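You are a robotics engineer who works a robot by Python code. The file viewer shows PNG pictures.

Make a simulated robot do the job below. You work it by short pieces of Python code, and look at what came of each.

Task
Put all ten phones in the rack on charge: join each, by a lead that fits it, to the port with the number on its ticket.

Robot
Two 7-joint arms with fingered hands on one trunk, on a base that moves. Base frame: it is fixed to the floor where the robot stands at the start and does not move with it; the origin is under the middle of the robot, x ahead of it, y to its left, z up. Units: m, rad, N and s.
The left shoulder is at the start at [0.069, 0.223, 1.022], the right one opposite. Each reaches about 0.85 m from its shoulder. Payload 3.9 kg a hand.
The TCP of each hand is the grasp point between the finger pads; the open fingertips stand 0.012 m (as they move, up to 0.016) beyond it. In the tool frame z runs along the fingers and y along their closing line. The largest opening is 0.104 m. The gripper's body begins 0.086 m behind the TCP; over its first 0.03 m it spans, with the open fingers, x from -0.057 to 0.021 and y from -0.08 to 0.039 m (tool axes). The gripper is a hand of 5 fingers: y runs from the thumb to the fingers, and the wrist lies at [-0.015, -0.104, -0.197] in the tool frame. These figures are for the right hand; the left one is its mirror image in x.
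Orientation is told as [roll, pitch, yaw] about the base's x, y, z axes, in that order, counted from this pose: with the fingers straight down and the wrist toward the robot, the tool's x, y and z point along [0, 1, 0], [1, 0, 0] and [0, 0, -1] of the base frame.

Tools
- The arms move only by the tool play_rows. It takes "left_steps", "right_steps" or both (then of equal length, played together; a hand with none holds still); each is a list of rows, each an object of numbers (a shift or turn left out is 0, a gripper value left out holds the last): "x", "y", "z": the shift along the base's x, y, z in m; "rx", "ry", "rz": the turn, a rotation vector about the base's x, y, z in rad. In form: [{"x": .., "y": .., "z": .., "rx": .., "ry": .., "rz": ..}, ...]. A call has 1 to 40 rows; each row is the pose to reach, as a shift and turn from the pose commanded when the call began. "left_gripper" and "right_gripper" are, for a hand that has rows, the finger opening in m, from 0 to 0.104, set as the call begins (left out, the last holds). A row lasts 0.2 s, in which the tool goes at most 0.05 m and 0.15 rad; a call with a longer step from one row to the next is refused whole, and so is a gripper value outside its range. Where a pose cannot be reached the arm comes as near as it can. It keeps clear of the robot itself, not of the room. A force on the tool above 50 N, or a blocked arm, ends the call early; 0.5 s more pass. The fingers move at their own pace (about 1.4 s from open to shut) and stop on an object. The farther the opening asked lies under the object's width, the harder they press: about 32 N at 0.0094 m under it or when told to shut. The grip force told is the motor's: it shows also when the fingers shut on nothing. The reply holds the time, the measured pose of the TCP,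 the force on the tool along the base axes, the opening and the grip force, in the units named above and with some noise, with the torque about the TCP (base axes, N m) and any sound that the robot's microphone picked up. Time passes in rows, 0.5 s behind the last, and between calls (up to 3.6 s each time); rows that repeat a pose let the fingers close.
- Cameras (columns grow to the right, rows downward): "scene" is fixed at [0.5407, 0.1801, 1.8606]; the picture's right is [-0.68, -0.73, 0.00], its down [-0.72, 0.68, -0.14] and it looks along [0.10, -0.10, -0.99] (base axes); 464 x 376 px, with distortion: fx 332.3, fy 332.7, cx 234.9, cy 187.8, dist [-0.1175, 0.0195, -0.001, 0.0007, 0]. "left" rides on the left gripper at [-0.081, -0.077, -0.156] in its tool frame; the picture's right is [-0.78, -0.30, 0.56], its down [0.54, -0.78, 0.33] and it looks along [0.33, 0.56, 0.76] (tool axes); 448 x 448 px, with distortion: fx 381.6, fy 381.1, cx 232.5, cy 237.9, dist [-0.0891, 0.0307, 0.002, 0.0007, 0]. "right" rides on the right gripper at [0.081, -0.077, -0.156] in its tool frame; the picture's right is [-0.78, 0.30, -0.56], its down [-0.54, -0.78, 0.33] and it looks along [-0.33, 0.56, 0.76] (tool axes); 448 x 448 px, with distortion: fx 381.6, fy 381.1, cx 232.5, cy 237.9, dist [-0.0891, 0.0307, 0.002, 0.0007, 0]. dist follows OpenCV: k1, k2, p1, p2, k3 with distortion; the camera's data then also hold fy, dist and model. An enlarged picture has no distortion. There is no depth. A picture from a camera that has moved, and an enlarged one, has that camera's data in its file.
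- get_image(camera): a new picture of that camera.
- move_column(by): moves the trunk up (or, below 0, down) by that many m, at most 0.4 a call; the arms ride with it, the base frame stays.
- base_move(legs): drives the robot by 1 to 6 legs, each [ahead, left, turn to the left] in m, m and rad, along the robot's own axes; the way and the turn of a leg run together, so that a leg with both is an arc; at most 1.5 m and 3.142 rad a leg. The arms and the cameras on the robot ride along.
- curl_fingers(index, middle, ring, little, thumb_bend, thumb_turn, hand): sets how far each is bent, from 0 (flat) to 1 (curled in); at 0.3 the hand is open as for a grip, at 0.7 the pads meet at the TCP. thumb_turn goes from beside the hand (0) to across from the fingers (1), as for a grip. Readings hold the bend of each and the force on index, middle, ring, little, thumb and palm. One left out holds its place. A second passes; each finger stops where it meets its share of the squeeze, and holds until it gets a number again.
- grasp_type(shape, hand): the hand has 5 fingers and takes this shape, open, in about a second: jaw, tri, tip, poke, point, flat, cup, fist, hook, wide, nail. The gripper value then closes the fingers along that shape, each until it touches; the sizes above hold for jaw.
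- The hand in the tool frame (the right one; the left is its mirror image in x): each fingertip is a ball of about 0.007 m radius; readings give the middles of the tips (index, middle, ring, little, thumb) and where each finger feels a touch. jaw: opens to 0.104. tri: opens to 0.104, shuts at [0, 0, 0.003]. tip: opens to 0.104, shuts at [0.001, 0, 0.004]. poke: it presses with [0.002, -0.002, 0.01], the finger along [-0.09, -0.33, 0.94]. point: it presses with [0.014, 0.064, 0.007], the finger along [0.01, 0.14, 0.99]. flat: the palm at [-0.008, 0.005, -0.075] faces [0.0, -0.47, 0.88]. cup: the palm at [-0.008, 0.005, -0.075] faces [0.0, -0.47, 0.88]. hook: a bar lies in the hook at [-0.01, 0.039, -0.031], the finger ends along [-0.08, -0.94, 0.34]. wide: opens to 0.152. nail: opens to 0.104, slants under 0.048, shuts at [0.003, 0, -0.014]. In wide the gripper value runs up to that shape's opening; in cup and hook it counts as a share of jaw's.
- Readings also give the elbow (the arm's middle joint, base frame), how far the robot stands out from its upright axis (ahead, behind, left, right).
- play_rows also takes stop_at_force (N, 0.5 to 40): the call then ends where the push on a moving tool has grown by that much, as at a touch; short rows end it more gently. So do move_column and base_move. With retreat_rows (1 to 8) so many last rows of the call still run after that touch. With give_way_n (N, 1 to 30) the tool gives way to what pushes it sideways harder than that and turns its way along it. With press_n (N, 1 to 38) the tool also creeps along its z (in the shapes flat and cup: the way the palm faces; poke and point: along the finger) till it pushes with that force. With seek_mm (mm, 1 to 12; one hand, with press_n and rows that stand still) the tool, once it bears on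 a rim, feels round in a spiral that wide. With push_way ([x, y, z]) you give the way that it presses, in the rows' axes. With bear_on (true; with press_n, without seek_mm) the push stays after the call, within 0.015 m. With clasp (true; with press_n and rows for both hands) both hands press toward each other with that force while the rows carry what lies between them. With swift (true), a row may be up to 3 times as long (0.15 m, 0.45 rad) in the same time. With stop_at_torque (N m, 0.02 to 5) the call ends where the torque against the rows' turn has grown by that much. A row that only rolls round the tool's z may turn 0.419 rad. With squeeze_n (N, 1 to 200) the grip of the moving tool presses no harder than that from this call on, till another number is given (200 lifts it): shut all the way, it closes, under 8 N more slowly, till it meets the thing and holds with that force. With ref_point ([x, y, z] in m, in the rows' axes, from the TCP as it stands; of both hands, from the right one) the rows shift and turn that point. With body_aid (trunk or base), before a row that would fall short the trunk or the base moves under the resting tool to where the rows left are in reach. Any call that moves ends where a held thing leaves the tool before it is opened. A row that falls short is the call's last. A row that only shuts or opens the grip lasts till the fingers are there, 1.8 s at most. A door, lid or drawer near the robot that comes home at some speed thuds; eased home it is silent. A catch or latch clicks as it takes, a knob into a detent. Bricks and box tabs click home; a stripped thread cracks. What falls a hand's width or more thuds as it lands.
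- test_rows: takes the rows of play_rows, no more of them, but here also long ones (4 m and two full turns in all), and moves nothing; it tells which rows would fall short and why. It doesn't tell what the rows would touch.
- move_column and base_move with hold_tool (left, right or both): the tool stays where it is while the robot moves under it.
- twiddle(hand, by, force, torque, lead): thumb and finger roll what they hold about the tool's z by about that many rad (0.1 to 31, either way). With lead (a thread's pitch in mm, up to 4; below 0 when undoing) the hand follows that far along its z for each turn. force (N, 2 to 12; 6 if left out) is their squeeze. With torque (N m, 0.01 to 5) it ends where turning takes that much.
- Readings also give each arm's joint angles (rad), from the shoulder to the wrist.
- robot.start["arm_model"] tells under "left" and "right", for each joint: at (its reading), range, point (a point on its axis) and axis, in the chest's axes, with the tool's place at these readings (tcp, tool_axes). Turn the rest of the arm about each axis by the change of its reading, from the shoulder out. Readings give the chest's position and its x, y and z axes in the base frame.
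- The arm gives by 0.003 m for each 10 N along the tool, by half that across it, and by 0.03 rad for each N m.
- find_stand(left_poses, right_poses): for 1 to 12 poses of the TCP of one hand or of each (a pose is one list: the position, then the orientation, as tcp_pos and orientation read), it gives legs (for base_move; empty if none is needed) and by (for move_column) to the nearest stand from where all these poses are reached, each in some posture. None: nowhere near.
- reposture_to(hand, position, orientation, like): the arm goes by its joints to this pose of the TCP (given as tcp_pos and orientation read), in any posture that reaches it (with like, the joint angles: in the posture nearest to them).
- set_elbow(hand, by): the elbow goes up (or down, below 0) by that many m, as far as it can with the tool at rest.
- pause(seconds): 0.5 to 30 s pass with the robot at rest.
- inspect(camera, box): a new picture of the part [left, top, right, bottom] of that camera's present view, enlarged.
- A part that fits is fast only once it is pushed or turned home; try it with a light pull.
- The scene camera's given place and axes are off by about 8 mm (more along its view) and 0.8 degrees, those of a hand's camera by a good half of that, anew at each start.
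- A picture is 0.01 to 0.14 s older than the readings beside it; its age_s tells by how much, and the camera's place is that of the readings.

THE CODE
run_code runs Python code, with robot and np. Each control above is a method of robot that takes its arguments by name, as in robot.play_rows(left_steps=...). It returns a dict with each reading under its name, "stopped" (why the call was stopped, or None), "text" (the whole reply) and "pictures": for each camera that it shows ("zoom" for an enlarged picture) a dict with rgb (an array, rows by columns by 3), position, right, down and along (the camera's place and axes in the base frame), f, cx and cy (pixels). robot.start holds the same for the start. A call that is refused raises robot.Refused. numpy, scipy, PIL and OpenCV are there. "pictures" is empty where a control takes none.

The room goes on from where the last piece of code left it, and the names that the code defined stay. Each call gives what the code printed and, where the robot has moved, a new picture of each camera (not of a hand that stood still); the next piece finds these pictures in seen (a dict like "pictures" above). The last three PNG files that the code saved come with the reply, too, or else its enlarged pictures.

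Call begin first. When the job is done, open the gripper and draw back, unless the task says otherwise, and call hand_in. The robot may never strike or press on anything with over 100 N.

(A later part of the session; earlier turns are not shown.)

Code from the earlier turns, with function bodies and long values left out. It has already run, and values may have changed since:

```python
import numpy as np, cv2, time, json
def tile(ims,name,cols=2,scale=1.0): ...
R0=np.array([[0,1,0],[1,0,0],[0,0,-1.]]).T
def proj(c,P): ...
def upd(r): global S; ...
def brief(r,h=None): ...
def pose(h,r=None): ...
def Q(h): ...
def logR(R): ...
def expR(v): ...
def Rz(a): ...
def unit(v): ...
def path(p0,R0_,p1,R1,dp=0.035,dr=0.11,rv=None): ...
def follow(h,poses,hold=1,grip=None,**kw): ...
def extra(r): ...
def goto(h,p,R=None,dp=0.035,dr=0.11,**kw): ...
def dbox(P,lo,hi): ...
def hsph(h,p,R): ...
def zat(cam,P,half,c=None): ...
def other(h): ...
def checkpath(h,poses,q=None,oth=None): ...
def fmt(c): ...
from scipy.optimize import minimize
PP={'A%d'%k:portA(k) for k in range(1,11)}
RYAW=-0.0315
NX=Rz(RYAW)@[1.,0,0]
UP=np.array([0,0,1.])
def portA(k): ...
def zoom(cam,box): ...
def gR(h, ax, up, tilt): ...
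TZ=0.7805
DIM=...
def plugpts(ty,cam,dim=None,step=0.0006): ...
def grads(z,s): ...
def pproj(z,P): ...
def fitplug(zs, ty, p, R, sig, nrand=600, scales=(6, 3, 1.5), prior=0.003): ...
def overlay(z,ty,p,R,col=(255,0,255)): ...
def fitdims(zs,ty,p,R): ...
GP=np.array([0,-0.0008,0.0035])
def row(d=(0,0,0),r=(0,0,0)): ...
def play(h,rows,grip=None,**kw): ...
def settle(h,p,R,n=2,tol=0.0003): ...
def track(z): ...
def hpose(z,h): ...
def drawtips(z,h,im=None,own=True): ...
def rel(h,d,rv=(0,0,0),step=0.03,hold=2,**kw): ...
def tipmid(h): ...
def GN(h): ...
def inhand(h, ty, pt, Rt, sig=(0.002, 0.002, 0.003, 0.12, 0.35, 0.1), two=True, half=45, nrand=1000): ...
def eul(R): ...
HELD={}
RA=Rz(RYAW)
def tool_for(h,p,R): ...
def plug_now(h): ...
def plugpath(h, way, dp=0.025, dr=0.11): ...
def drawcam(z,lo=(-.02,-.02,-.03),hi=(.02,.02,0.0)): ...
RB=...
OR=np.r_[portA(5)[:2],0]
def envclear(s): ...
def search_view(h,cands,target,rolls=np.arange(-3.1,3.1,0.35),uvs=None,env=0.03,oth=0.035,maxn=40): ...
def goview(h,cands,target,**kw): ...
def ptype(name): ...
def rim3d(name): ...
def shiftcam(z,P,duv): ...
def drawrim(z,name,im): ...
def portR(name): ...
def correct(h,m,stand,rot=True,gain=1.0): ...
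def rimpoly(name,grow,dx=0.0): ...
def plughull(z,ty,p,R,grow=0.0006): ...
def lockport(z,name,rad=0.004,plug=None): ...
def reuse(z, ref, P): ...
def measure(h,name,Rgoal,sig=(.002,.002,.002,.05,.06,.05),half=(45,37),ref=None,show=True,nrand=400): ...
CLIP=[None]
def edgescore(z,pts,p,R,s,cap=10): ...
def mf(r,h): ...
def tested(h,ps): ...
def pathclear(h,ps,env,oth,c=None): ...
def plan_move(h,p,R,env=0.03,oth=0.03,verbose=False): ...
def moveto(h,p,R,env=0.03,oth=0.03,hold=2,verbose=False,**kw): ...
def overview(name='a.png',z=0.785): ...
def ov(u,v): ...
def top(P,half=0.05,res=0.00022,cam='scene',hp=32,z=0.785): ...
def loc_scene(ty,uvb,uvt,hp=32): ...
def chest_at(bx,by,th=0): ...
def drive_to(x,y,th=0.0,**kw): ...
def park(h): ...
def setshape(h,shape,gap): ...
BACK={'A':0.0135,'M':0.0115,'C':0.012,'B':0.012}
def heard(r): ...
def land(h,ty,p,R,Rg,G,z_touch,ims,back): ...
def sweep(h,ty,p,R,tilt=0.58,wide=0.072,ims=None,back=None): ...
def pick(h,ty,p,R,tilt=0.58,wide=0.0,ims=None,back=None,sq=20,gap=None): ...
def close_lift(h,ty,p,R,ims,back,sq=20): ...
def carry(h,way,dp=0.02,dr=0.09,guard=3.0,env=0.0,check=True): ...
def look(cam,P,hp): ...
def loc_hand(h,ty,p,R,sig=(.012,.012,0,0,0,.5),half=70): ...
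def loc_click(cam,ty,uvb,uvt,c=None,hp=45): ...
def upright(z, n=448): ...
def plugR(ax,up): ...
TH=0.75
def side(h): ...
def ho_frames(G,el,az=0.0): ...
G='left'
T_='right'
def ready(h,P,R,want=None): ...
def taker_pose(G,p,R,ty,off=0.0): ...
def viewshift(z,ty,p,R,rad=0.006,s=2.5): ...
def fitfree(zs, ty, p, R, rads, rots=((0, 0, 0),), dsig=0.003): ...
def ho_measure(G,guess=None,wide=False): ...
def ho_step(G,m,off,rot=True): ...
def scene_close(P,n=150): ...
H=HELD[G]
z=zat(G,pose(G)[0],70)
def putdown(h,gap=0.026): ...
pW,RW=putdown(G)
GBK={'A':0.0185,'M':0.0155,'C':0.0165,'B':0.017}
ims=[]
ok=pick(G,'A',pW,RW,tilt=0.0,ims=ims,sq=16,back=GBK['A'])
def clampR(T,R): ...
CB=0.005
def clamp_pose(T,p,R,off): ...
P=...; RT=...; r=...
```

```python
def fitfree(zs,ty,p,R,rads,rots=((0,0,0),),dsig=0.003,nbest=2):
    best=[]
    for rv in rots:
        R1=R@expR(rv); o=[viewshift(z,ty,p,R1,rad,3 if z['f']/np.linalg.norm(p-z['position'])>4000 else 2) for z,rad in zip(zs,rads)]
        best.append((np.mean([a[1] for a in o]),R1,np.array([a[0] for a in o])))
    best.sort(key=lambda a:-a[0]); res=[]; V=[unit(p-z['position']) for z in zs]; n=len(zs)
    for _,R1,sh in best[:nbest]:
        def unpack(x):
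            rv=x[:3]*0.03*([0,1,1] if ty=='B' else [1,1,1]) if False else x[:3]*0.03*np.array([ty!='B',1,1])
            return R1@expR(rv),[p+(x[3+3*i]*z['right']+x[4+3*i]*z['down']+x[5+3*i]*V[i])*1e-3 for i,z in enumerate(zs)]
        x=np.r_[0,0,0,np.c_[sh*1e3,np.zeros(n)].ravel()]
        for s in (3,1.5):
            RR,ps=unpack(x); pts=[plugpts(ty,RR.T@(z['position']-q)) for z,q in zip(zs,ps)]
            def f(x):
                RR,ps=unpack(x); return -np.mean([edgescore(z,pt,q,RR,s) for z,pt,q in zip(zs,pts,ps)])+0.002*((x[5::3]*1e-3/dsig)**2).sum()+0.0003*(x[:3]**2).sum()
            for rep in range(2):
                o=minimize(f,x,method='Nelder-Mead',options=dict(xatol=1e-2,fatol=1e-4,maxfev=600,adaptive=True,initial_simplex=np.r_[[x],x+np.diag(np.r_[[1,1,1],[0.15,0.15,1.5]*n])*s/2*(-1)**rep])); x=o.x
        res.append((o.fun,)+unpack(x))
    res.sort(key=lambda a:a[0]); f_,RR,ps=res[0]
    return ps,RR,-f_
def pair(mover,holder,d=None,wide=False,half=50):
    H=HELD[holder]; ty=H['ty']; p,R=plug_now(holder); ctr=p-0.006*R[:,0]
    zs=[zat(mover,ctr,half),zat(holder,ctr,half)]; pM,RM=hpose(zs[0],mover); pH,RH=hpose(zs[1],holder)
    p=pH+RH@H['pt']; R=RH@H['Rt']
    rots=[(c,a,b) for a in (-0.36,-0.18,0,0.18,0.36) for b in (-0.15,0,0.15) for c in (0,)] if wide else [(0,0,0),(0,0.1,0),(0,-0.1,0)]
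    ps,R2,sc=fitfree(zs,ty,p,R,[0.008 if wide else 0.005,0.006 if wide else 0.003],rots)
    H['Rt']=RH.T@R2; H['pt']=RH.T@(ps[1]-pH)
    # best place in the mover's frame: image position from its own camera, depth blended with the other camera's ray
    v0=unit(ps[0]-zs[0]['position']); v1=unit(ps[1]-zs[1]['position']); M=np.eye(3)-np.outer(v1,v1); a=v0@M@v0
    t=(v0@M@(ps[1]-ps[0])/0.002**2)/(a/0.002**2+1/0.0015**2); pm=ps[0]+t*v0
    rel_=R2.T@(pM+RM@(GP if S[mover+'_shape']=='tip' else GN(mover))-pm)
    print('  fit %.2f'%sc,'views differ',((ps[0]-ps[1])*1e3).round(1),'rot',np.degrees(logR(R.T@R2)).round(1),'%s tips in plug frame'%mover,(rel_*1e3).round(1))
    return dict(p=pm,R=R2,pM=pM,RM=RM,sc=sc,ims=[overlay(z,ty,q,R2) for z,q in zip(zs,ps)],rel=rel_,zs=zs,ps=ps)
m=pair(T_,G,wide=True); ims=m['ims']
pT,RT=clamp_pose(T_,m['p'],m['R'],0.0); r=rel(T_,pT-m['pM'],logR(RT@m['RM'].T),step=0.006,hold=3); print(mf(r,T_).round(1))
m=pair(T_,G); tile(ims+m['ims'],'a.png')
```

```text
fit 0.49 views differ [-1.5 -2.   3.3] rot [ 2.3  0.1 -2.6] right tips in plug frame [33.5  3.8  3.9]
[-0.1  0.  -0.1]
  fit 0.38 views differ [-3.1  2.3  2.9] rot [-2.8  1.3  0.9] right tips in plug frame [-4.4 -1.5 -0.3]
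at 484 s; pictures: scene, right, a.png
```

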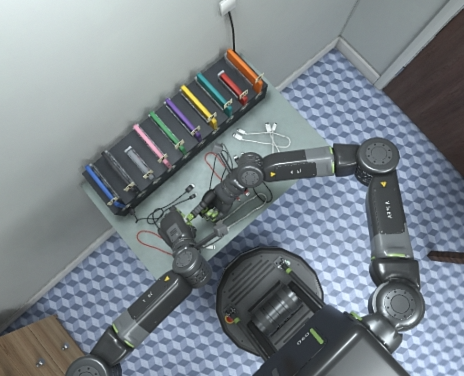

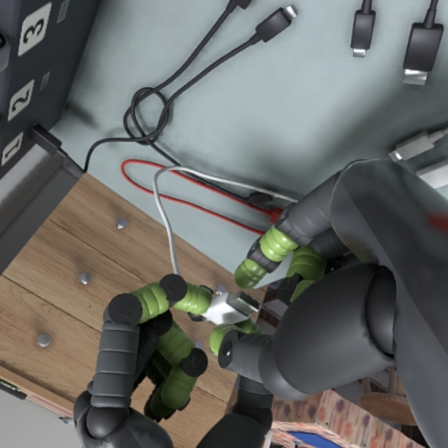

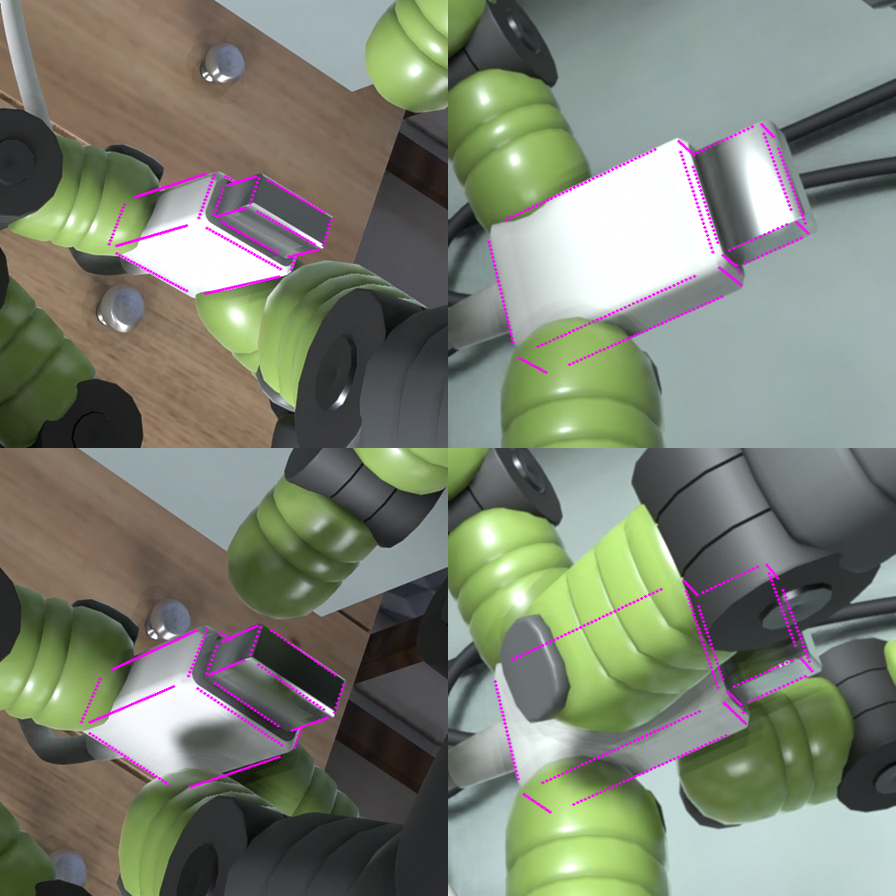

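```python
rel(T_,m['R']@[-0.0005,0.001,0],hold=2)
r=play(T_,[row()]*6,grip=0.0,squeeze_n=8); brief(r); print([l for l in extra(r) if 'touch' in l],r['right_fingertips'][0],r['right_fingertips'][4])
P=plug_now(G)[0]-0.006*m['R'][:,0]; ims=[zat(T_,P,50),zat(G,P,50)]
if r['right_grip_force']>3 and r['right_finger_gap']>0.003:
    pP,RP=plug_now(G); pT,RT=pose(T_)
    r=play(G,[row()]*4,grip=0.03); HELD[T_]=dict(ty='A',pt=GP+RT.T@RP@[CB,0,0],Rt=RT.T@RP); HELD.pop(G)
    rel(G,[0,0.02,0.035]); r=play(T_,[row()]*5,grip=0.0,squeeze_n=12); brief(r,T_)
    ims+=[zat(T_,P,50),zat(G,P,50)]
tile(ims,'a.png')
```

```text
left p [0.6712 0.2495 0.9155] o [-0.164 -0.053 -0.001] F [0.8, -1.6, -0.9] T [0.03, 0.01, 0.02] gap 0.0092 grip 16.2 ff [14.8, 0.0, 0.1, 0.0, 13.9, 0.0]
right p [0.6684 0.2349 0.9285] o [1.674 1.532 0.056] F [-0.7, 1.4, 0.9] T [0.0, -0.01, -0.04] gap 0.0063 grip 8.3 ff [5.8, 0.0, 0.0, 0.0, 6.5, 0.1]
['left_touch: [[-0.0039, 0.0068, -0.0143], -, -, -, [-0.0031, -0.0095, -0.0153]]', 'right_touch: [[0.002, 0.0003, 0.004], -, -, -, [0.0002, -0.0068, 0.0035]]'] [0.0023, 0.0058, 0.0041] [-0.0007, -0.012, 0.0031]
right p [0.6677 0.2337 0.9276] o [1.658 1.531 0.038] F [0.2, 0.3, -0.8] T [0.03, 0.0, 0.03] gap 0.003 grip 12.0 ff [10.4, 0.1, 0.0, 0.0, 10.2, 0.0]
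at 491 s; pictures: scene, right, left, a.png
```

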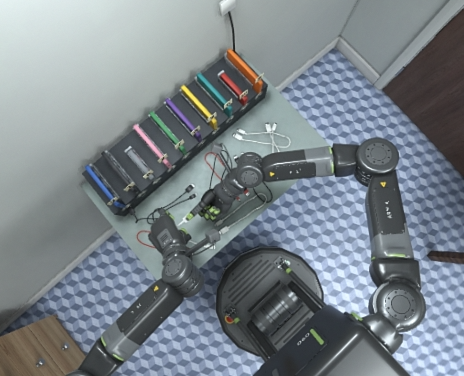

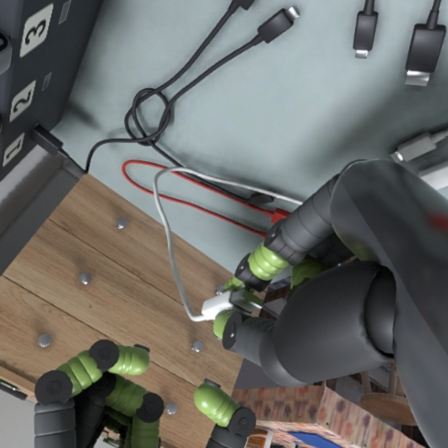

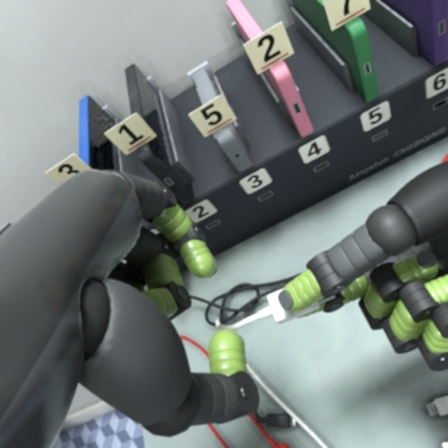

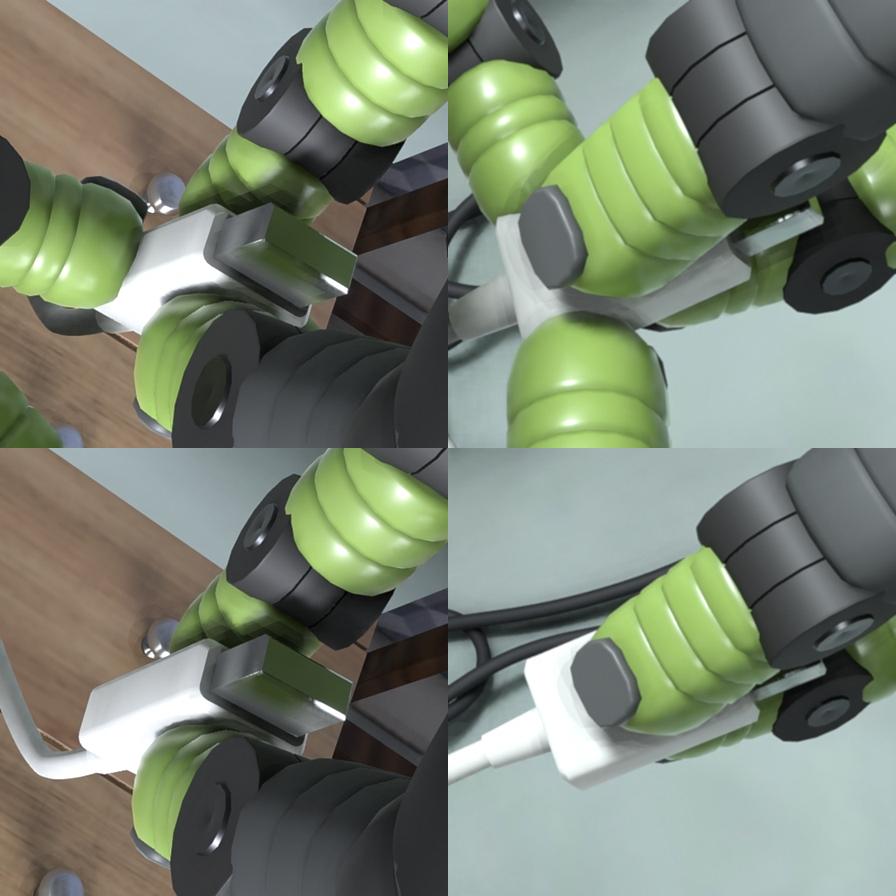

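```python
RB_={'A':0.0175,'M':0.0150,'C':0.016,'B':0.0165}
def regrip_pose(G,p,R,ty,off):
    n=R[:,2]*np.sign(R[2,2]); RG=gR(G,R[:,0],n,TH)
    return p-RB_[ty]*R[:,0]+off*unit(n-0.3*R[:,0])-RG@GP,RG
setshape(G,'tip',0.028)
pG,RG=regrip_pose(G,*plug_now(T_),'A',0.022); ps=path(*pose(G),pG,RG); print(fmt(checkpath(G,ps))); follow(G,ps,hold=3)
m=pair(G,T_,wide=True); ims=m['ims']
pG,RG=regrip_pose(G,m['p'],m['R'],'A',0.0); r=rel(G,pG-m['pM'],logR(RG@m['RM'].T),step=0.006,hold=3); print(mf(r,G).round(1))
m=pair(G,T_); tile(ims+m['ims'],'a.png')
```

```text
err 0.0000 m 0.51 env 0.105 arm 0.265 body 0.188 oth 0.037 n 6 q [ 1.26  0.71 -1.48  1.99  0.69 -0.8   1.75]
  fit 0.45 views differ [ 1.4 -2.5  0.1] rot [ 3.9  1.5 -1.8] left tips in plug frame [-26.3   1.4  16.8]
[-0.2 -0.3 -0.1]
  fit 0.47 views differ [ 1.1 -1.2  0.1] rot [ 0.7 -0.3  0.2] left tips in plug frame [-17.9  -2.1  -0.2]
at 499 s; pictures: scene, left, a.png
```

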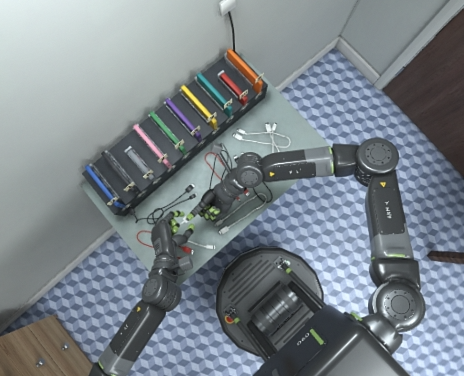

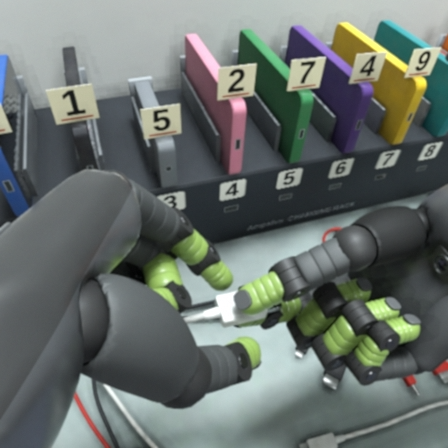

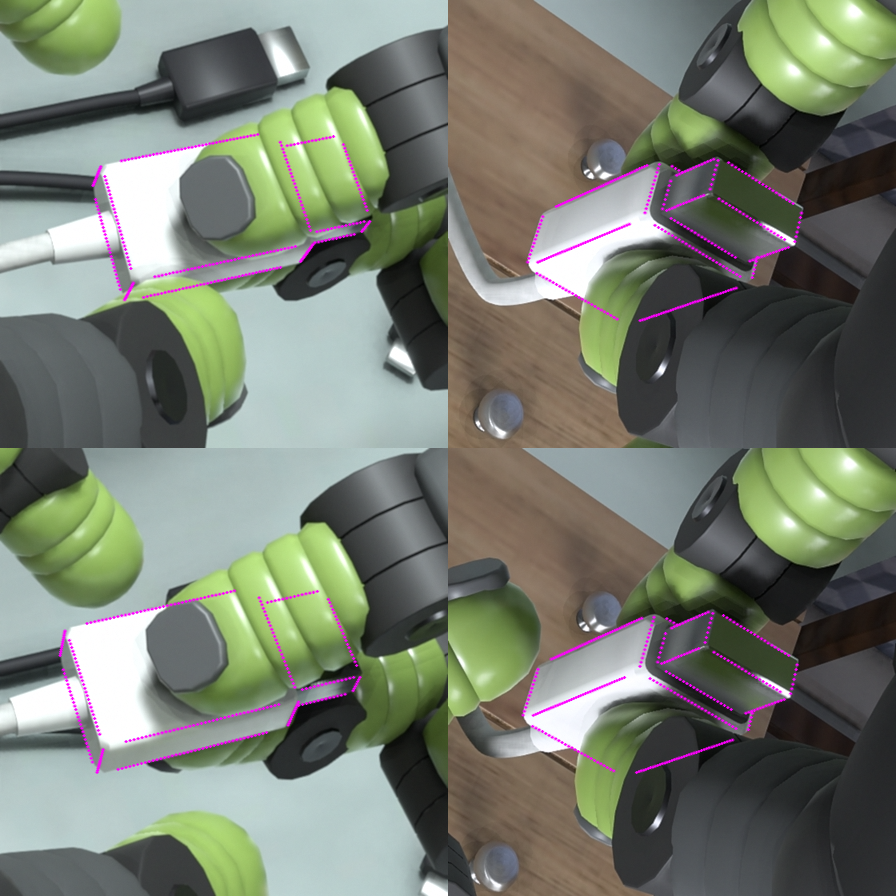

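```python
def ballcheck(m,mover):
    z=m['zs'][1]; im=m['ims'][1]
    for i in (0,4):
        P=m['ps'][1]+(m['pM']+m['RM']@np.array(S[mover+'_fingertips'][i])-m['p']); u=proj(z,P); rr=z['f']*0.0075/((P-z['position'])@z['along'])
        cv2.circle(im,(int(u[0]),int(u[1])),int(rr),(255,0,0),1)
    return im
ims=[ballcheck(m,G)]
pG,RG=regrip_pose(G,m['p'],m['R'],'A',0.0); r=rel(G,pG-m['pM'],hold=3)
r=play(G,[row()]*6,grip=0.0,squeeze_n=10); brief(r); print([l for l in extra(r) if 'touch' in l],r['left_fingertips'][0],r['left_fingertips'][4])
P=plug_now(T_)[0]-0.008*m['R'][:,0]; ims+=[zat(T_,P,50)]
if r['left_grip_force']>6 and r['left_finger_gap']>0.010:
    pP,RP=plug_now(T_); pg,Rg=pose(G); Rt0=Rg.T@RP
    play(T_,[row()]*4,grip=0.024); HELD.pop(T_); rel(T_,0.05*RP[:,0],step=0.01)
    r=play(G,[row()]*6,grip=0.0,squeeze_n=20); brief(r,G)
    pt0=tipmid(G)+Rt0@[RB_['A'],0,0]; HELD[G]=dict(ty='A',pt=pt0,Rt=Rt0,pt0=pt0,Rt0=Rt0)
    m=pair(T_,G); ims+=m['ims']; H=HELD[G]; print((Rt0.T@(H['pt']-pt0)*1e3).round(1),eul(Rt0.T@H['Rt']))
tile(ims,'a.png')
```

```text
left p [0.67   0.2498 0.935 ] o [-0.692 -0.062 -0.065] F [0.3, 0.3, -0.1] T [0.01, -0.03, 0.02] gap 0.0091 grip 10.1 ff [10.0, 0.0, 0.0, 0.0, 9.7, 0.0]
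right p [0.6677 0.2341 0.9276] o [1.653 1.531 0.036] F [0.0, 0.5, 0.0] T [0.01, 0.03, 0.02] gap 0.0048 grip 12.3 ff [10.2, 0.1, 0.1, 0.0, 10.3, 0.1]
['left_touch: [[-0.0008, 0.0076, 0.0035], -, -, -, [-0.0004, -0.0078, 0.0021]]', 'right_touch: [[0.0004, 0.0017, 0.0042], -, -, -, [0.0009, -0.0054, 0.0032]]'] [-0.0003, 0.0125, 0.0039] [0.0006, -0.0131, 0.0029]
at 502 s; pictures: scene, left, a.png
```

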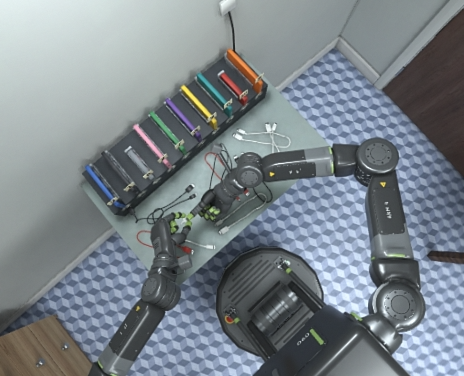

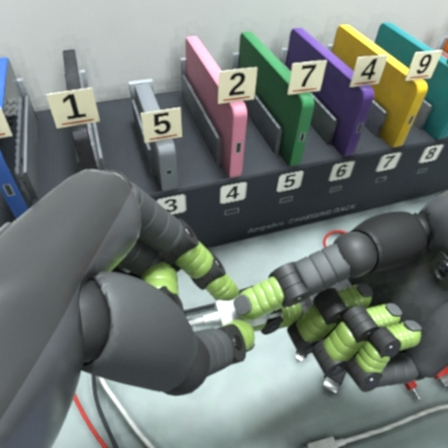

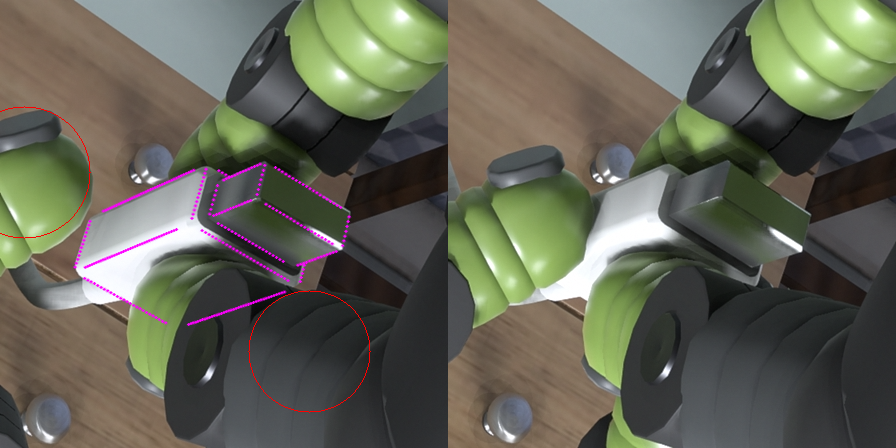

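```python
def touches(r,h):
    t=r.get(h+'_touch'); 
    if t is None: return None
    try: return np.array(t[0],float),np.array(t[4],float)
    except Exception: return None
print(repr(S.get('left_touch')))
def release_clamp(G,ty,sq=20):
    T=other(G); pP,RP=plug_now(T); pg,Rg=pose(G); Rt0=Rg.T@RP
    play(T,[row()]*4,grip=0.024); HELD.pop(T); rel(T,0.05*RP[:,0],step=0.01)
    r=play(G,[row()]*6,grip=0.0,squeeze_n=sq); print('  grip',r[G+'_grip_force'],r[G+'_finger_gap'],r.get(G+'_touch'))
    pt0=tipmid(G)+Rt0@[RB_[ty],0,0]; HELD[G]=dict(ty=ty,pt=pt0,Rt=Rt0,pt0=pt0,Rt0=Rt0)
    m=pair(T,G); H=HELD[G]; print('  in hand',(Rt0.T@(H['pt']-pt0)*1e3).round(1),eul(Rt0.T@H['Rt'])); return m
m=release_clamp(G,'A'); tile(m['ims'],'a.png')
```

```text
[[-0.0008, 0.0076, 0.0035], None, None, None, [-0.0004, -0.0078, 0.0021]]
  grip 20.3 0.0087 [[-0.0023, 0.0059, 0.0046], None, None, None, [-0.0011, -0.009, 0.0027]]
  fit 0.50 views differ [-0.3  1.   3.4] rot [ 4.5 -3.  -6.2] right tips in plug frame [41.6  5.  -5.5]
  in hand [ 0.4 -0.8 -3.3] [ 4.7 -2.7 -6.3]
at 507 s; pictures: scene, right, a.png
```

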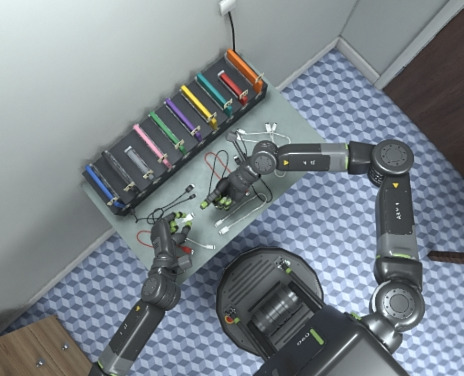

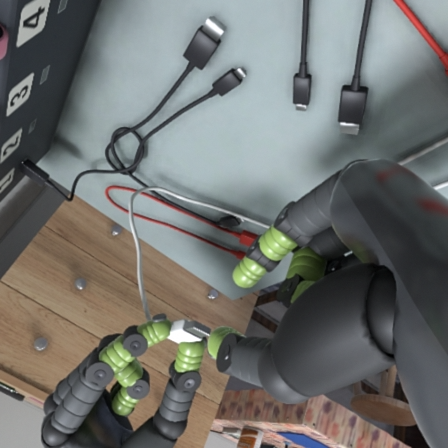

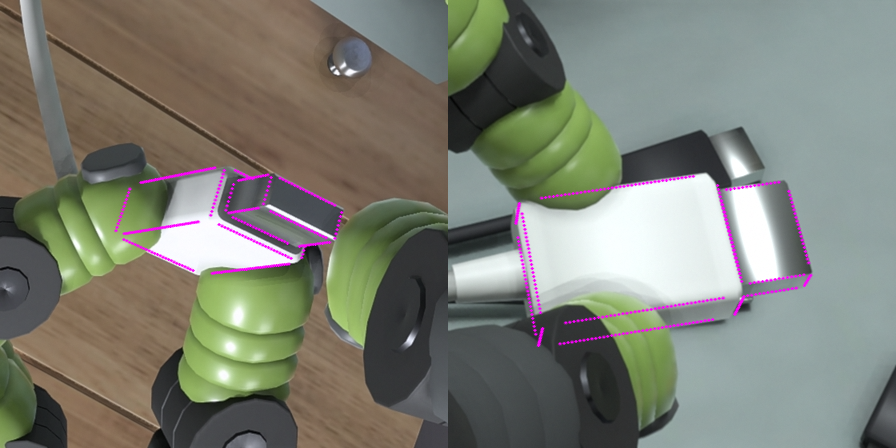

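```python
def prep_A(h,k,dy=0.19,stand=0.022):
    o=other(h); T=portA(k); s=side(h)
    bx,by,t=S['robot x, y, heading']
    if moveto(o,[0.60,by-s*0.25,1.02],pose(o)[1]) is None: return False
    if abs(by-(T[1]-s*dy))>0.05:
        if drive_to(0.2,T[1]-s*dy,hold_tool=h) is None: return False
    p0,Rp=plug_now(h); psi=np.arctan2(Rp[1,0],Rp[0,0]); l=DIM[HELD[h]['ty']][3]
    way=[(T-0.10*NX+[0,0,0.045],Rz(RYAW+0.15*psi)),(T-(l+stand+0.02)*NX+[0,0,0.005],RA),(T-(l+stand)*NX,RA)]
    if carry(h,way,guard=None,env=0.008) is None: return False
    return side_view(h,T)
def side_view(h,T):
    s=side(h)
    return goview(other(h),[T+RA@[d[0],-s*d[1],d[2]] for d in ([-0.09,0.33,0.08],[-0.10,0.38,0.10],[-0.11,0.44,0.12],[-0.12,0.5,0.15])],T,env=0.03) is not None
h=G; ok=prep_A(h,3); print(ok)
if ok: m=measure(h,'A3',RA,sig=(.003,.003,.004,.08,.1,.08),half=(55,37),nrand=1500); ref=m['zb']
```

```text
base [0.2004, 0.0521, -0.007]
carry err 0.0002 m 0.16 env 0.051 arm 0.102 body 0.026 oth 0.305 n 23 q [ 0.47 -0.07 -0.32  1.51 -0.71 -1.59  2.1 ]
  F [0.3 0.1 0. ] gap 0.008 grip 19.6 [ 0.953  0.426 -1.253  1.511  0.175 -1.796  2.822] []
view right [ 0.716 -0.137  0.93 ] 2.5 (150, 170) err 0.0000 m 0.67 env 0.063 arm 0.116 body 0.214 oth 0.076 n 9 q [ 0.81  0.68 -1.26  1.61 -0.8   0.33 -1.51]
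True
lock 0.90 0.81 [-1.1  0.8  0.2] [-0.6 -0.2 -0.9] fit 0.41 tip-port mm [-20.6    5.64  -2.22] ang deg [-4.3  1.9  6.1]
at 522 s; pictures: scene, right, left, a.png
```

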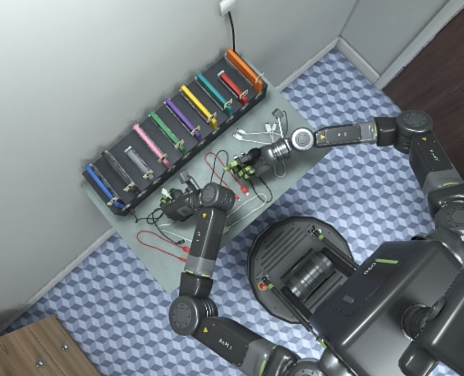

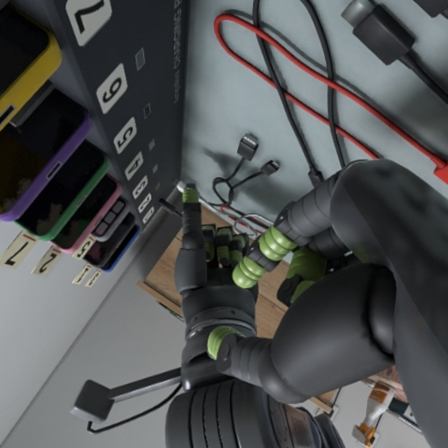

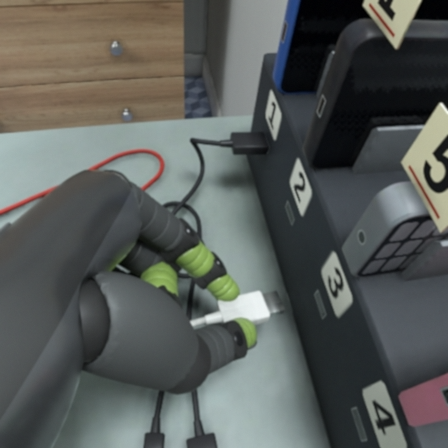

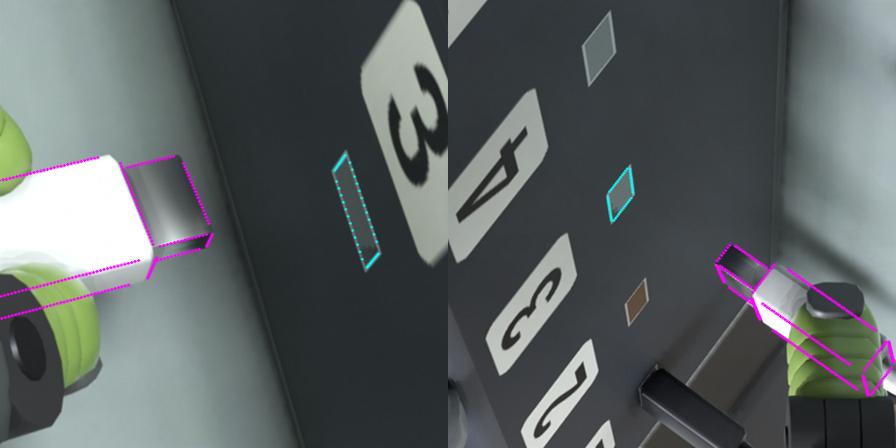

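```python
def align(h,name,Rgoal,m,ref,stand=0.005,n=4,tol=0.0005):
    for i in range(n):
        rot=np.abs(m['ang']).max()>1.8
        correct(h,m,stand,rot=rot); m=measure(h,name,Rgoal,ref=ref)
        if np.abs(m['e'][1:]).max()<tol*(1+0.3*i) and np.abs(m['ang']).max()<3: break
    return m
m=align(h,'A3',RA,m,ref); ims=m['ims']
def advance(h,m,depth,force=4):
    d=RA@[0,-m['e'][1],-m['e'][2]]*0.7; n=int(np.ceil((depth-m['e'][0])/0.001))
    r=robot.play_rows(**{h+'_steps':[row(d+NX*0.001*k) for k in range(1,n+1)]},stop_at_force=force); upd(r)
    print('  advance',(r['stopped'] or 'free')[:20],mf(r,h).round(1),heard(r)); return r
r=advance(h,m,0.007); CLIP[0]=PP['A3']; m=measure(h,'A3',RA,ref=ref); tile(ims+m['ims'],'a.png')
```

```text
lock 0.86 0.99 [-0.8 -0.6 -0.7] [0.1 0.  0.1] fit 0.41 tip-port mm [-5.62  0.19  1.73] ang deg [-0.5 -0.   0.2]
lock 0.86 1.00 [-1.1 -0.3 -0.6] [ 0.1 -0.  -0.1] fit 0.40 tip-port mm [-5.12  0.16 -1.02] ang deg [-0.3 -0.1  0.3]
lock 0.85 1.00 [ 0.6 -0.2  0.1] [ 0.1 -0.  -0.1] fit 0.39 tip-port mm [-6.05 -1.65  0.3 ] ang deg [ 0.4 -0.5 -2.3]
lock 0.83 0.99 [-0.3 -0.1 -0.2] [ 0.1 -0.  -0.1] fit 0.36 tip-port mm [-5.03  0.79 -0.4 ] ang deg [-2.3  4.   3.2]
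  advance stopped in row 10 (l [-2.3 -0.1  0.2] []
lock 0.18 0.99 [0. 0. 0.] [ 0.3 -0.  -0.1] fit 0.35 tip-port mm [ 2.08  1.86 -0.82] ang deg [0.2 4.8 2.4]
at 529 s; pictures: scene, left, a.png
```

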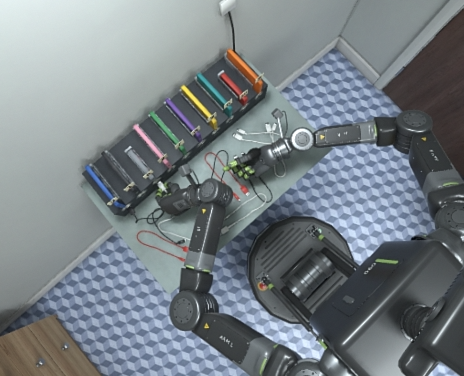

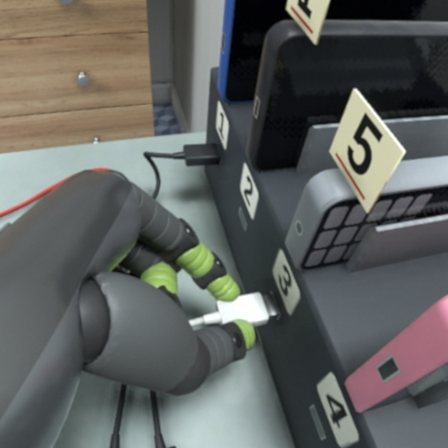

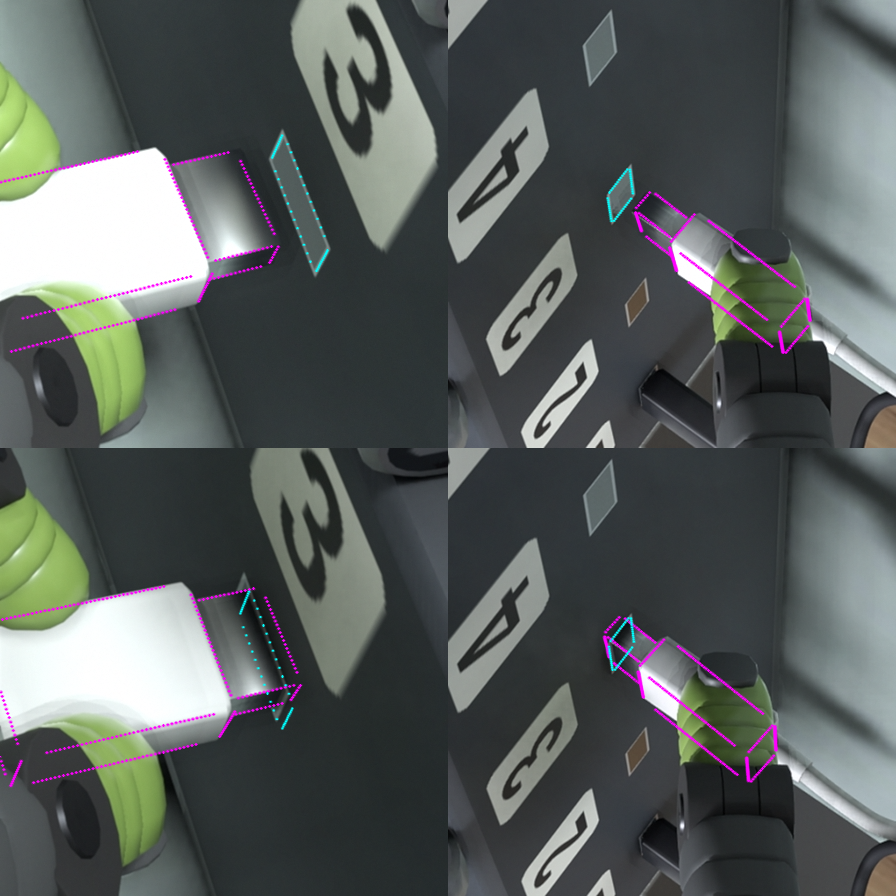

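```python
def press_home(h,forces=(8,14,18,18,22)):
    snd=[]
    for F_ in forces:
        r=play(h,[row()]*10,press_n=F_,push_way=[float(v) for v in NX]); snd+=heard(r)
        print('  press',F_,(RA.T@(pose(h)[0]-OR)*1e3).round(1),mf(r,h).round(1),r[h+'_finger_gap'],heard(r))
        if any('snap' in s or 'click' in s for s in snd) or r['stopped']: break
    return snd
snd=press_home(h)
m=measure(h,'A3',RA,ref=ref,sig=(.004,.002,.002,.06,.08,.06),nrand=800); tile([m['za'],m['zb']],'a.png')
```

```text
press 8 [-26.1 119.3 836.9] [-5.6  0.2  0.7] 0.0085 []
  press 14 [-19.8 119.4 836.4] [-10.6   0.1   1.1] 0.0072 ['heard: snap']
lock 0.16 0.99 [0. 0. 0.] [-0.8  0.2  0.8] fit 0.33 tip-port mm [ 8.51 -1.65  0.92] ang deg [-2.6 -1.2 -0.3]
at 534 s; pictures: scene, left, a.png
```

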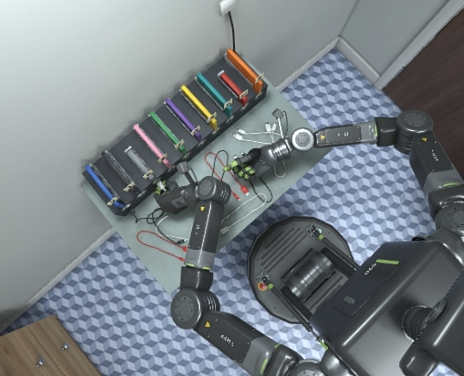

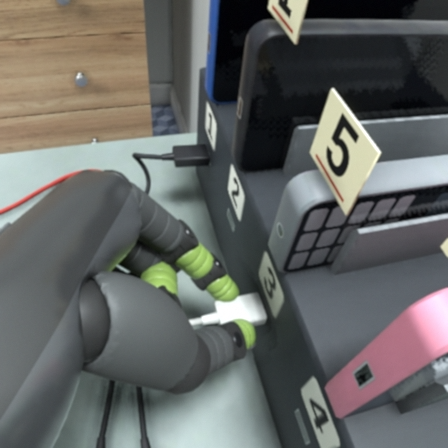

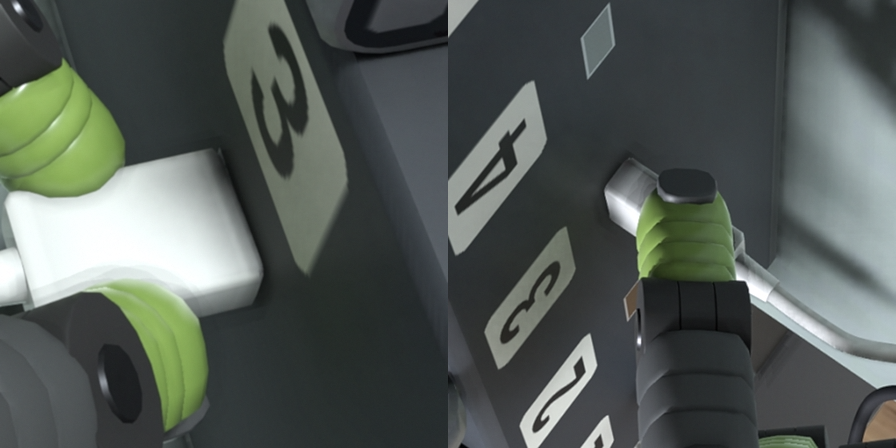

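```python
def unload(h):
    for k in range(8):
        f=mf(S,h)
        if f[0]>-3: break
        play(h,[row(NX*max(f[0]*0.00028,-0.003))]*4)
    return mf(S,h)
def release_A(h):
    f=unload(h); ty=HELD[h]['ty']; play(h,[row()]*4,grip=0.028); HELD.pop(h); CLIP[0]=None
    Rh=pose(h)[1]; r=rel(h,-0.03*Rh[:,2],step=0.006,hold=1); print('  released at',f.round(1),heard(r))
def clear_hands():
    bx,by,t=S['robot x, y, heading']; ok=True
    for h in sorted(('left','right'),key=lambda h:pose(h)[0][2],reverse=True):
        s=side(h); ok&=moveto(h,[bx+0.36,by+0.42*s,1.0],Rz(-0.35*s)@R0) is not None
    print('parked',ok,Q('left').round(2),Q('right').round(2)); return ok
release_A(h); rel(h,[-0.04,0,0.04]); clear_hands(); im,OZ=overview()
```

```text
released at [-0.5  0.6  0.3] []
parked True [ 1.19  1.8  -1.2   2.1   1.65 -0.85 -0.03] [ 1.09  1.78 -1.09  2.1   1.64 -0.85 -0.01]
at 556 s; pictures: scene, right, left, a.png
```

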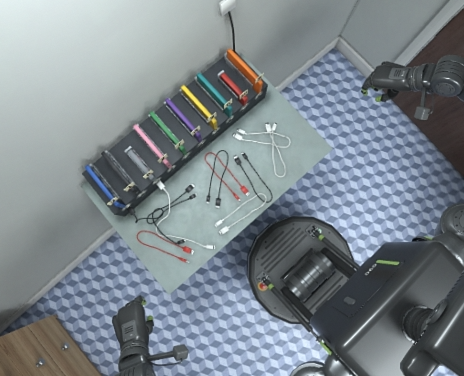

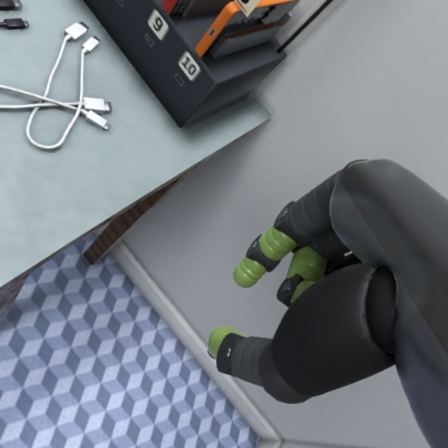

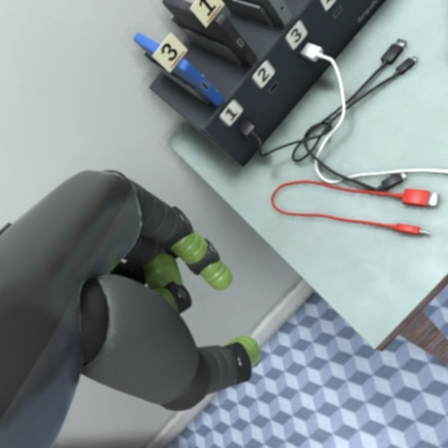

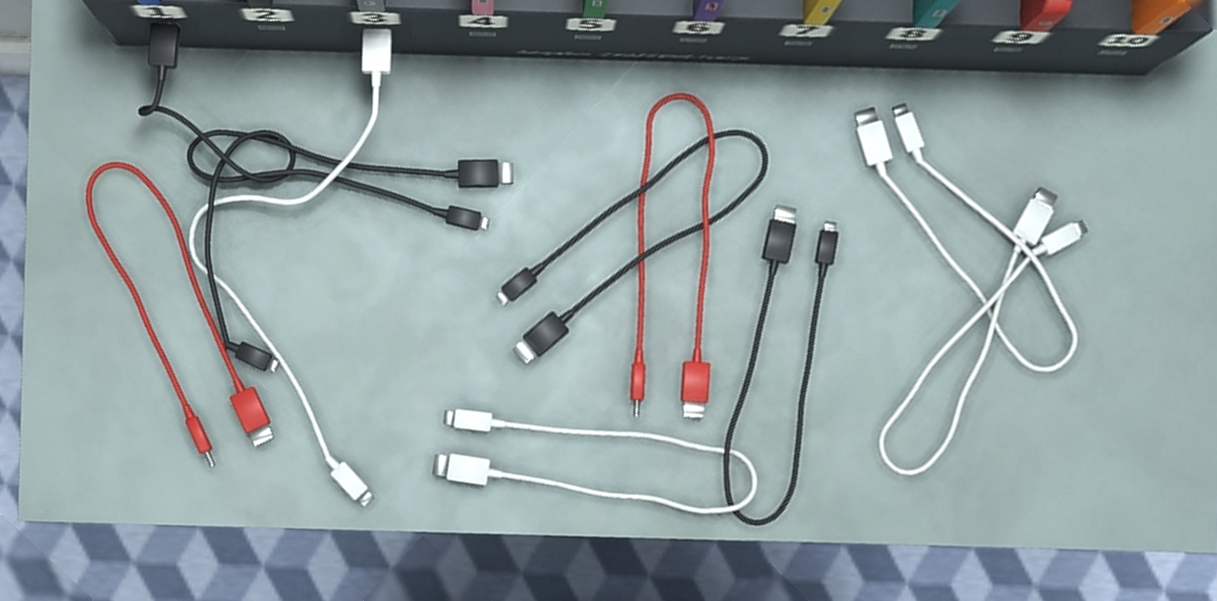

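```python
def rackclear(h,p,R):
    s=hsph(h,p,R); P=(s[:,:3]-OR)@RA; d=np.array([dbox(P,*b)-s[:,3] for b in RB.values()]).min(0); return round(float(d.min()),4),int(d.argmin())
def pickcheck(h,ty,p,R,tilt,back):
    Rg=gR(h,R[:,0],UP,tilt); g=p-back*R[:,0]; g[2]=TZ+0.0095; return rackclear(h,g-Rg@GN(h),Rg)
def clamp_regrip(G,P,ims,psi=None):
    T=other(G); ty=HELD[G]['ty']; psi=-side(G)*np.pi/2 if psi is None else psi
    if P is not None:
        p0,Rp=plug_now(G); Rf=Rz(psi); a0=np.arctan2(Rp[1,0],Rp[0,0]); da=(psi-a0+np.pi)%(2*np.pi)-np.pi
        mid=np.r_[(p0[:2]*0.5+np.array(P[:2])*0.5),max(p0[2],P[2]-0.03)]; mid[0]=min(mid[0],0.71)
        if carry(G,[(p0+[0,0,0.025],Rp),(mid,Rz(a0+da*0.6)),(np.array(P),Rf)],guard=3.0) is None: return False
    setshape(T,'tip',0.022)
    if S[G+'_grip_force']<2 or S[G+'_finger_gap']<0.001: print('lost'); return False
    pT,RT=clamp_pose(T,*plug_now(G),0.10)
    if moveto(T,pT,RT,oth=0.03) is None: return False
    goto(T,*clamp_pose(T,*plug_now(G),0.035),hold=3)
    m=pair(T,G,wide=True); ims+=m['ims'][:1]
    if m['sc']<0.33: ims+=m['ims'][1:]; print('poor fit'); return False
    return clamp2(G,m,ims)
def pair1(mover,holder,R,pw,half=50):
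    # the mover's camera alone, orientation kept
    ty=HELD[holder]['ty']; z=zat(mover,pw-0.006*R[:,0],half); pM,RM=hpose(z,mover)
    d,sc=viewshift(z,ty,pw,R,0.005,3); p=pw+d[0]*z['right']+d[1]*z['down']; d,sc=viewshift(z,ty,p,R,0.0006,1.5); p=p+d[0]*z['right']+d[1]*z['down']
    rel_=R.T@(pM+RM@GP-p); print('  own view %.2f %s tips'%(sc,mover),(rel_*1e3).round(1))
    return dict(p=p,R=R,pM=pM,RM=RM,sc=sc,ims=[overlay(z,ty,p,R)],rel=rel_)
def clamp2(G,m,ims):
    T=other(G); ty=HELD[G]['ty']
    pT,RT=clamp_pose(T,m['p'],m['R'],0.0); r=rel(T,pT-m['pM'],logR(RT@m['RM'].T),step=0.006,hold=3)
    m=pair1(T,G,m['R'],m['p']); ims+=m['ims']
    if m['sc']<0.2 or np.linalg.norm(mf(r,T))>4: print('clamp view poor or contact',mf(r,T)); return False
    d=m['R']@(np.array([-CB,0,0])-m['rel'])
    if np.linalg.norm(d)>0.0012: rel(T,d*0.8,hold=3)
    r=play(T,[row()]*6,grip=0.0,squeeze_n=8); tc=touches(r,T); print('  clamp',r[T+'_grip_force'],r[T+'_finger_gap'],tc,mf(r,T).round(1))
    ft=np.array(r[T+'_fingertips'])
    if r[T+'_grip_force']<3 or tc is None or not (0.008+DIM[ty][2]-0.002<ft[0,1]-ft[4,1]<0.016+DIM[ty][2]): print('clamp doubtful',ft[0],ft[4]); return False
    return clamp3(G,ims)
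def clamp3(G,ims):
    T=other(G); ty=HELD[G]['ty']; pP,RP=plug_now(G); pT,RT=pose(T)
    play(G,[row()]*4,grip=0.028); HELD[T]=dict(ty=ty,pt=tipmid(T)+RT.T@RP@[CB,0,0],Rt=RT.T@RP); HELD.pop(G)
    rel(G,-0.02*RP[:,0]+[0,0,0.035]); r=play(T,[row()]*5,grip=0.0,squeeze_n=12)
    if r[T+'_grip_force']<3 or r['stopped']: print('clamp lost it'); return False
    setshape(G,'tip',DIM[ty][1]+0.012)
    goto(G,*regrip_pose(G,*plug_now(T),ty,0.022),hold=3)
    m=pair(G,T,wide=True)
    if m['sc']<0.3: ims+=m['ims']; print('poor fit'); return False
    return clamp4(G,m,ims)
def clamp4(G,m,ims):
    T=other(G); ty=HELD[T]['ty']
    pG,RG=regrip_pose(G,m['p'],m['R'],ty,0.0); rel(G,pG-m['pM'],logR(RG@m['RM'].T),step=0.006,hold=3)
    for i in range(3):
        m=pair(G,T); d=m['R']@(np.array([-RB_[ty],0,0])-m['rel'])
        if np.linalg.norm(d)>0.0009: rel(G,d*0.8,hold=3)
        if np.linalg.norm(d)<0.0022: break
    ims+=[m['ims'][0],ballcheck(m,G)]
    if m['sc']<0.3 or np.linalg.norm(d)>0.003: print('regrip view poor'); return False
    r=play(G,[row()]*6,grip=0.0,squeeze_n=10); tc=touches(r,G); print('  regrip',r[G+'_grip_force'],r[G+'_finger_gap'],tc,mf(r,G).round(1))
    ft=np.array(r[G+'_fingertips'])
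    if r[G+'_grip_force']<6 or tc is None or ft[0,1]-ft[4,1]<DIM[ty][1]+0.0075: print('regrip doubtful',ft[0],ft[4]); return False
    m=release_clamp(G,ty); ims+=m['ims']
    return S[G+'_grip_force']>10
W2=loc_scene('A',(873,142),(864,108))
for t in (0.2,0.3,0.4,0.45,0.5): print(t,pickcheck('right','A',W2[0],W2[1],t,GBK['A']))
```

```text
A [ 0.7858 -0.0513  0.7845] psi 16 fit 0.77
0.2 (0.0055, 15)
0.3 (0.022, 15)
0.4 (0.0329, 1)
0.45 (0.0339, 1)
0.5 (0.0341, 0)
at 556 s; pictures: 867_zoom.png
```

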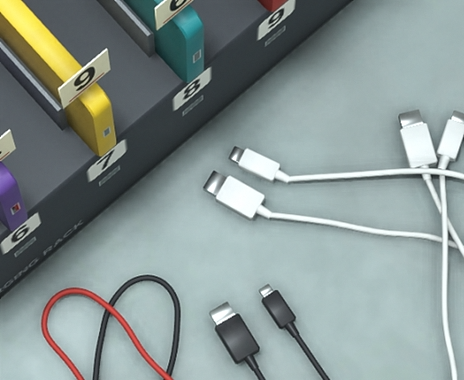

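```python
def sweep(h,ty,p,R,tilt=0.55,wide=0.072,ims=None,back=None,gap=None,shift=0.0):
    back=BACK[ty] if back is None else back; gap=gap or DIM[ty][1]+0.007
    Rg=gR(h,R[:,0],UP,tilt); g=p-back*R[:,0]; g[2]=TZ+0.009+0.02; Gs=GP-Rg.T@R[:,1]*shift
    if rackclear(h,g-[0,0,0.02]-Rg@GP,Rg)[0]<0.008: print('too near the rack'); return None
    setshape(h,'tip',gap)
    if moveto(h,g-Rg@Gs+[0,0,0.04],Rg) is None: return None
    goto(h,g-Rg@Gs,Rg,hold=2)
    p,R,e=land(h,ty,p,R,Rg,Gs,TZ+0.009,ims,back)
    if e is None or e>0.0055: ims.append(zat(h,p,70)); return None
    play(h,[row([0,0,0.001])]*6,grip=wide); rel(h,[0,0,0.045]); return p,R
def pick(h,ty,p,R,tilt=0.0,ims=None,back=None,sq=16,gap=None,near=False):
    ims=[] if ims is None else ims; back=GBK[ty] if back is None else back; gap=gap or DIM[ty][1]+0.01
    Rg=gR(h,R[:,0],UP,tilt); g=p-back*R[:,0]; g[2]=TZ+0.0095+0.016; G=GN(h)
    if pickcheck(h,ty,p,R,tilt,back)[0]<0.008: print('too near the rack'); return False
    setshape(h,'nail',gap)
    if near: goto(h,g-Rg@G+[0,0,0.025],Rg)
    elif moveto(h,g-Rg@G+[0,0,0.04],Rg) is None: return False
    goto(h,g-Rg@G,Rg,hold=2)
    p,R,e=land(h,ty,p,R,Rg,G,TZ+0.0095,ims,back)
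    if e is None or e>0.0045: print('landing failed'); ims.append(zat(h,p,70)); return False
    close_lift(h,ty,p,R,ims,back,sq); return S[h+'_grip_force']>3 and not S['stopped']
drive_to(0.2,0.2)
G='right'; ims=[]
o=sweep(G,'A',W2[0],W2[1],ims=ims,back=0.028,gap=0.012,wide=0.075)
if o: ims.append(zat(G,o[0],90))
tile(ims,'a.png',2,0.8)
```

```text
base [0.2038, 0.2019, -0.001]
  land: fit 0.69 corr [-0.5 -0.2] dyaw 0.0 height 20.6
  touch at -0.1 mm True
at 571 s; pictures: scene, right, left, a.png
```

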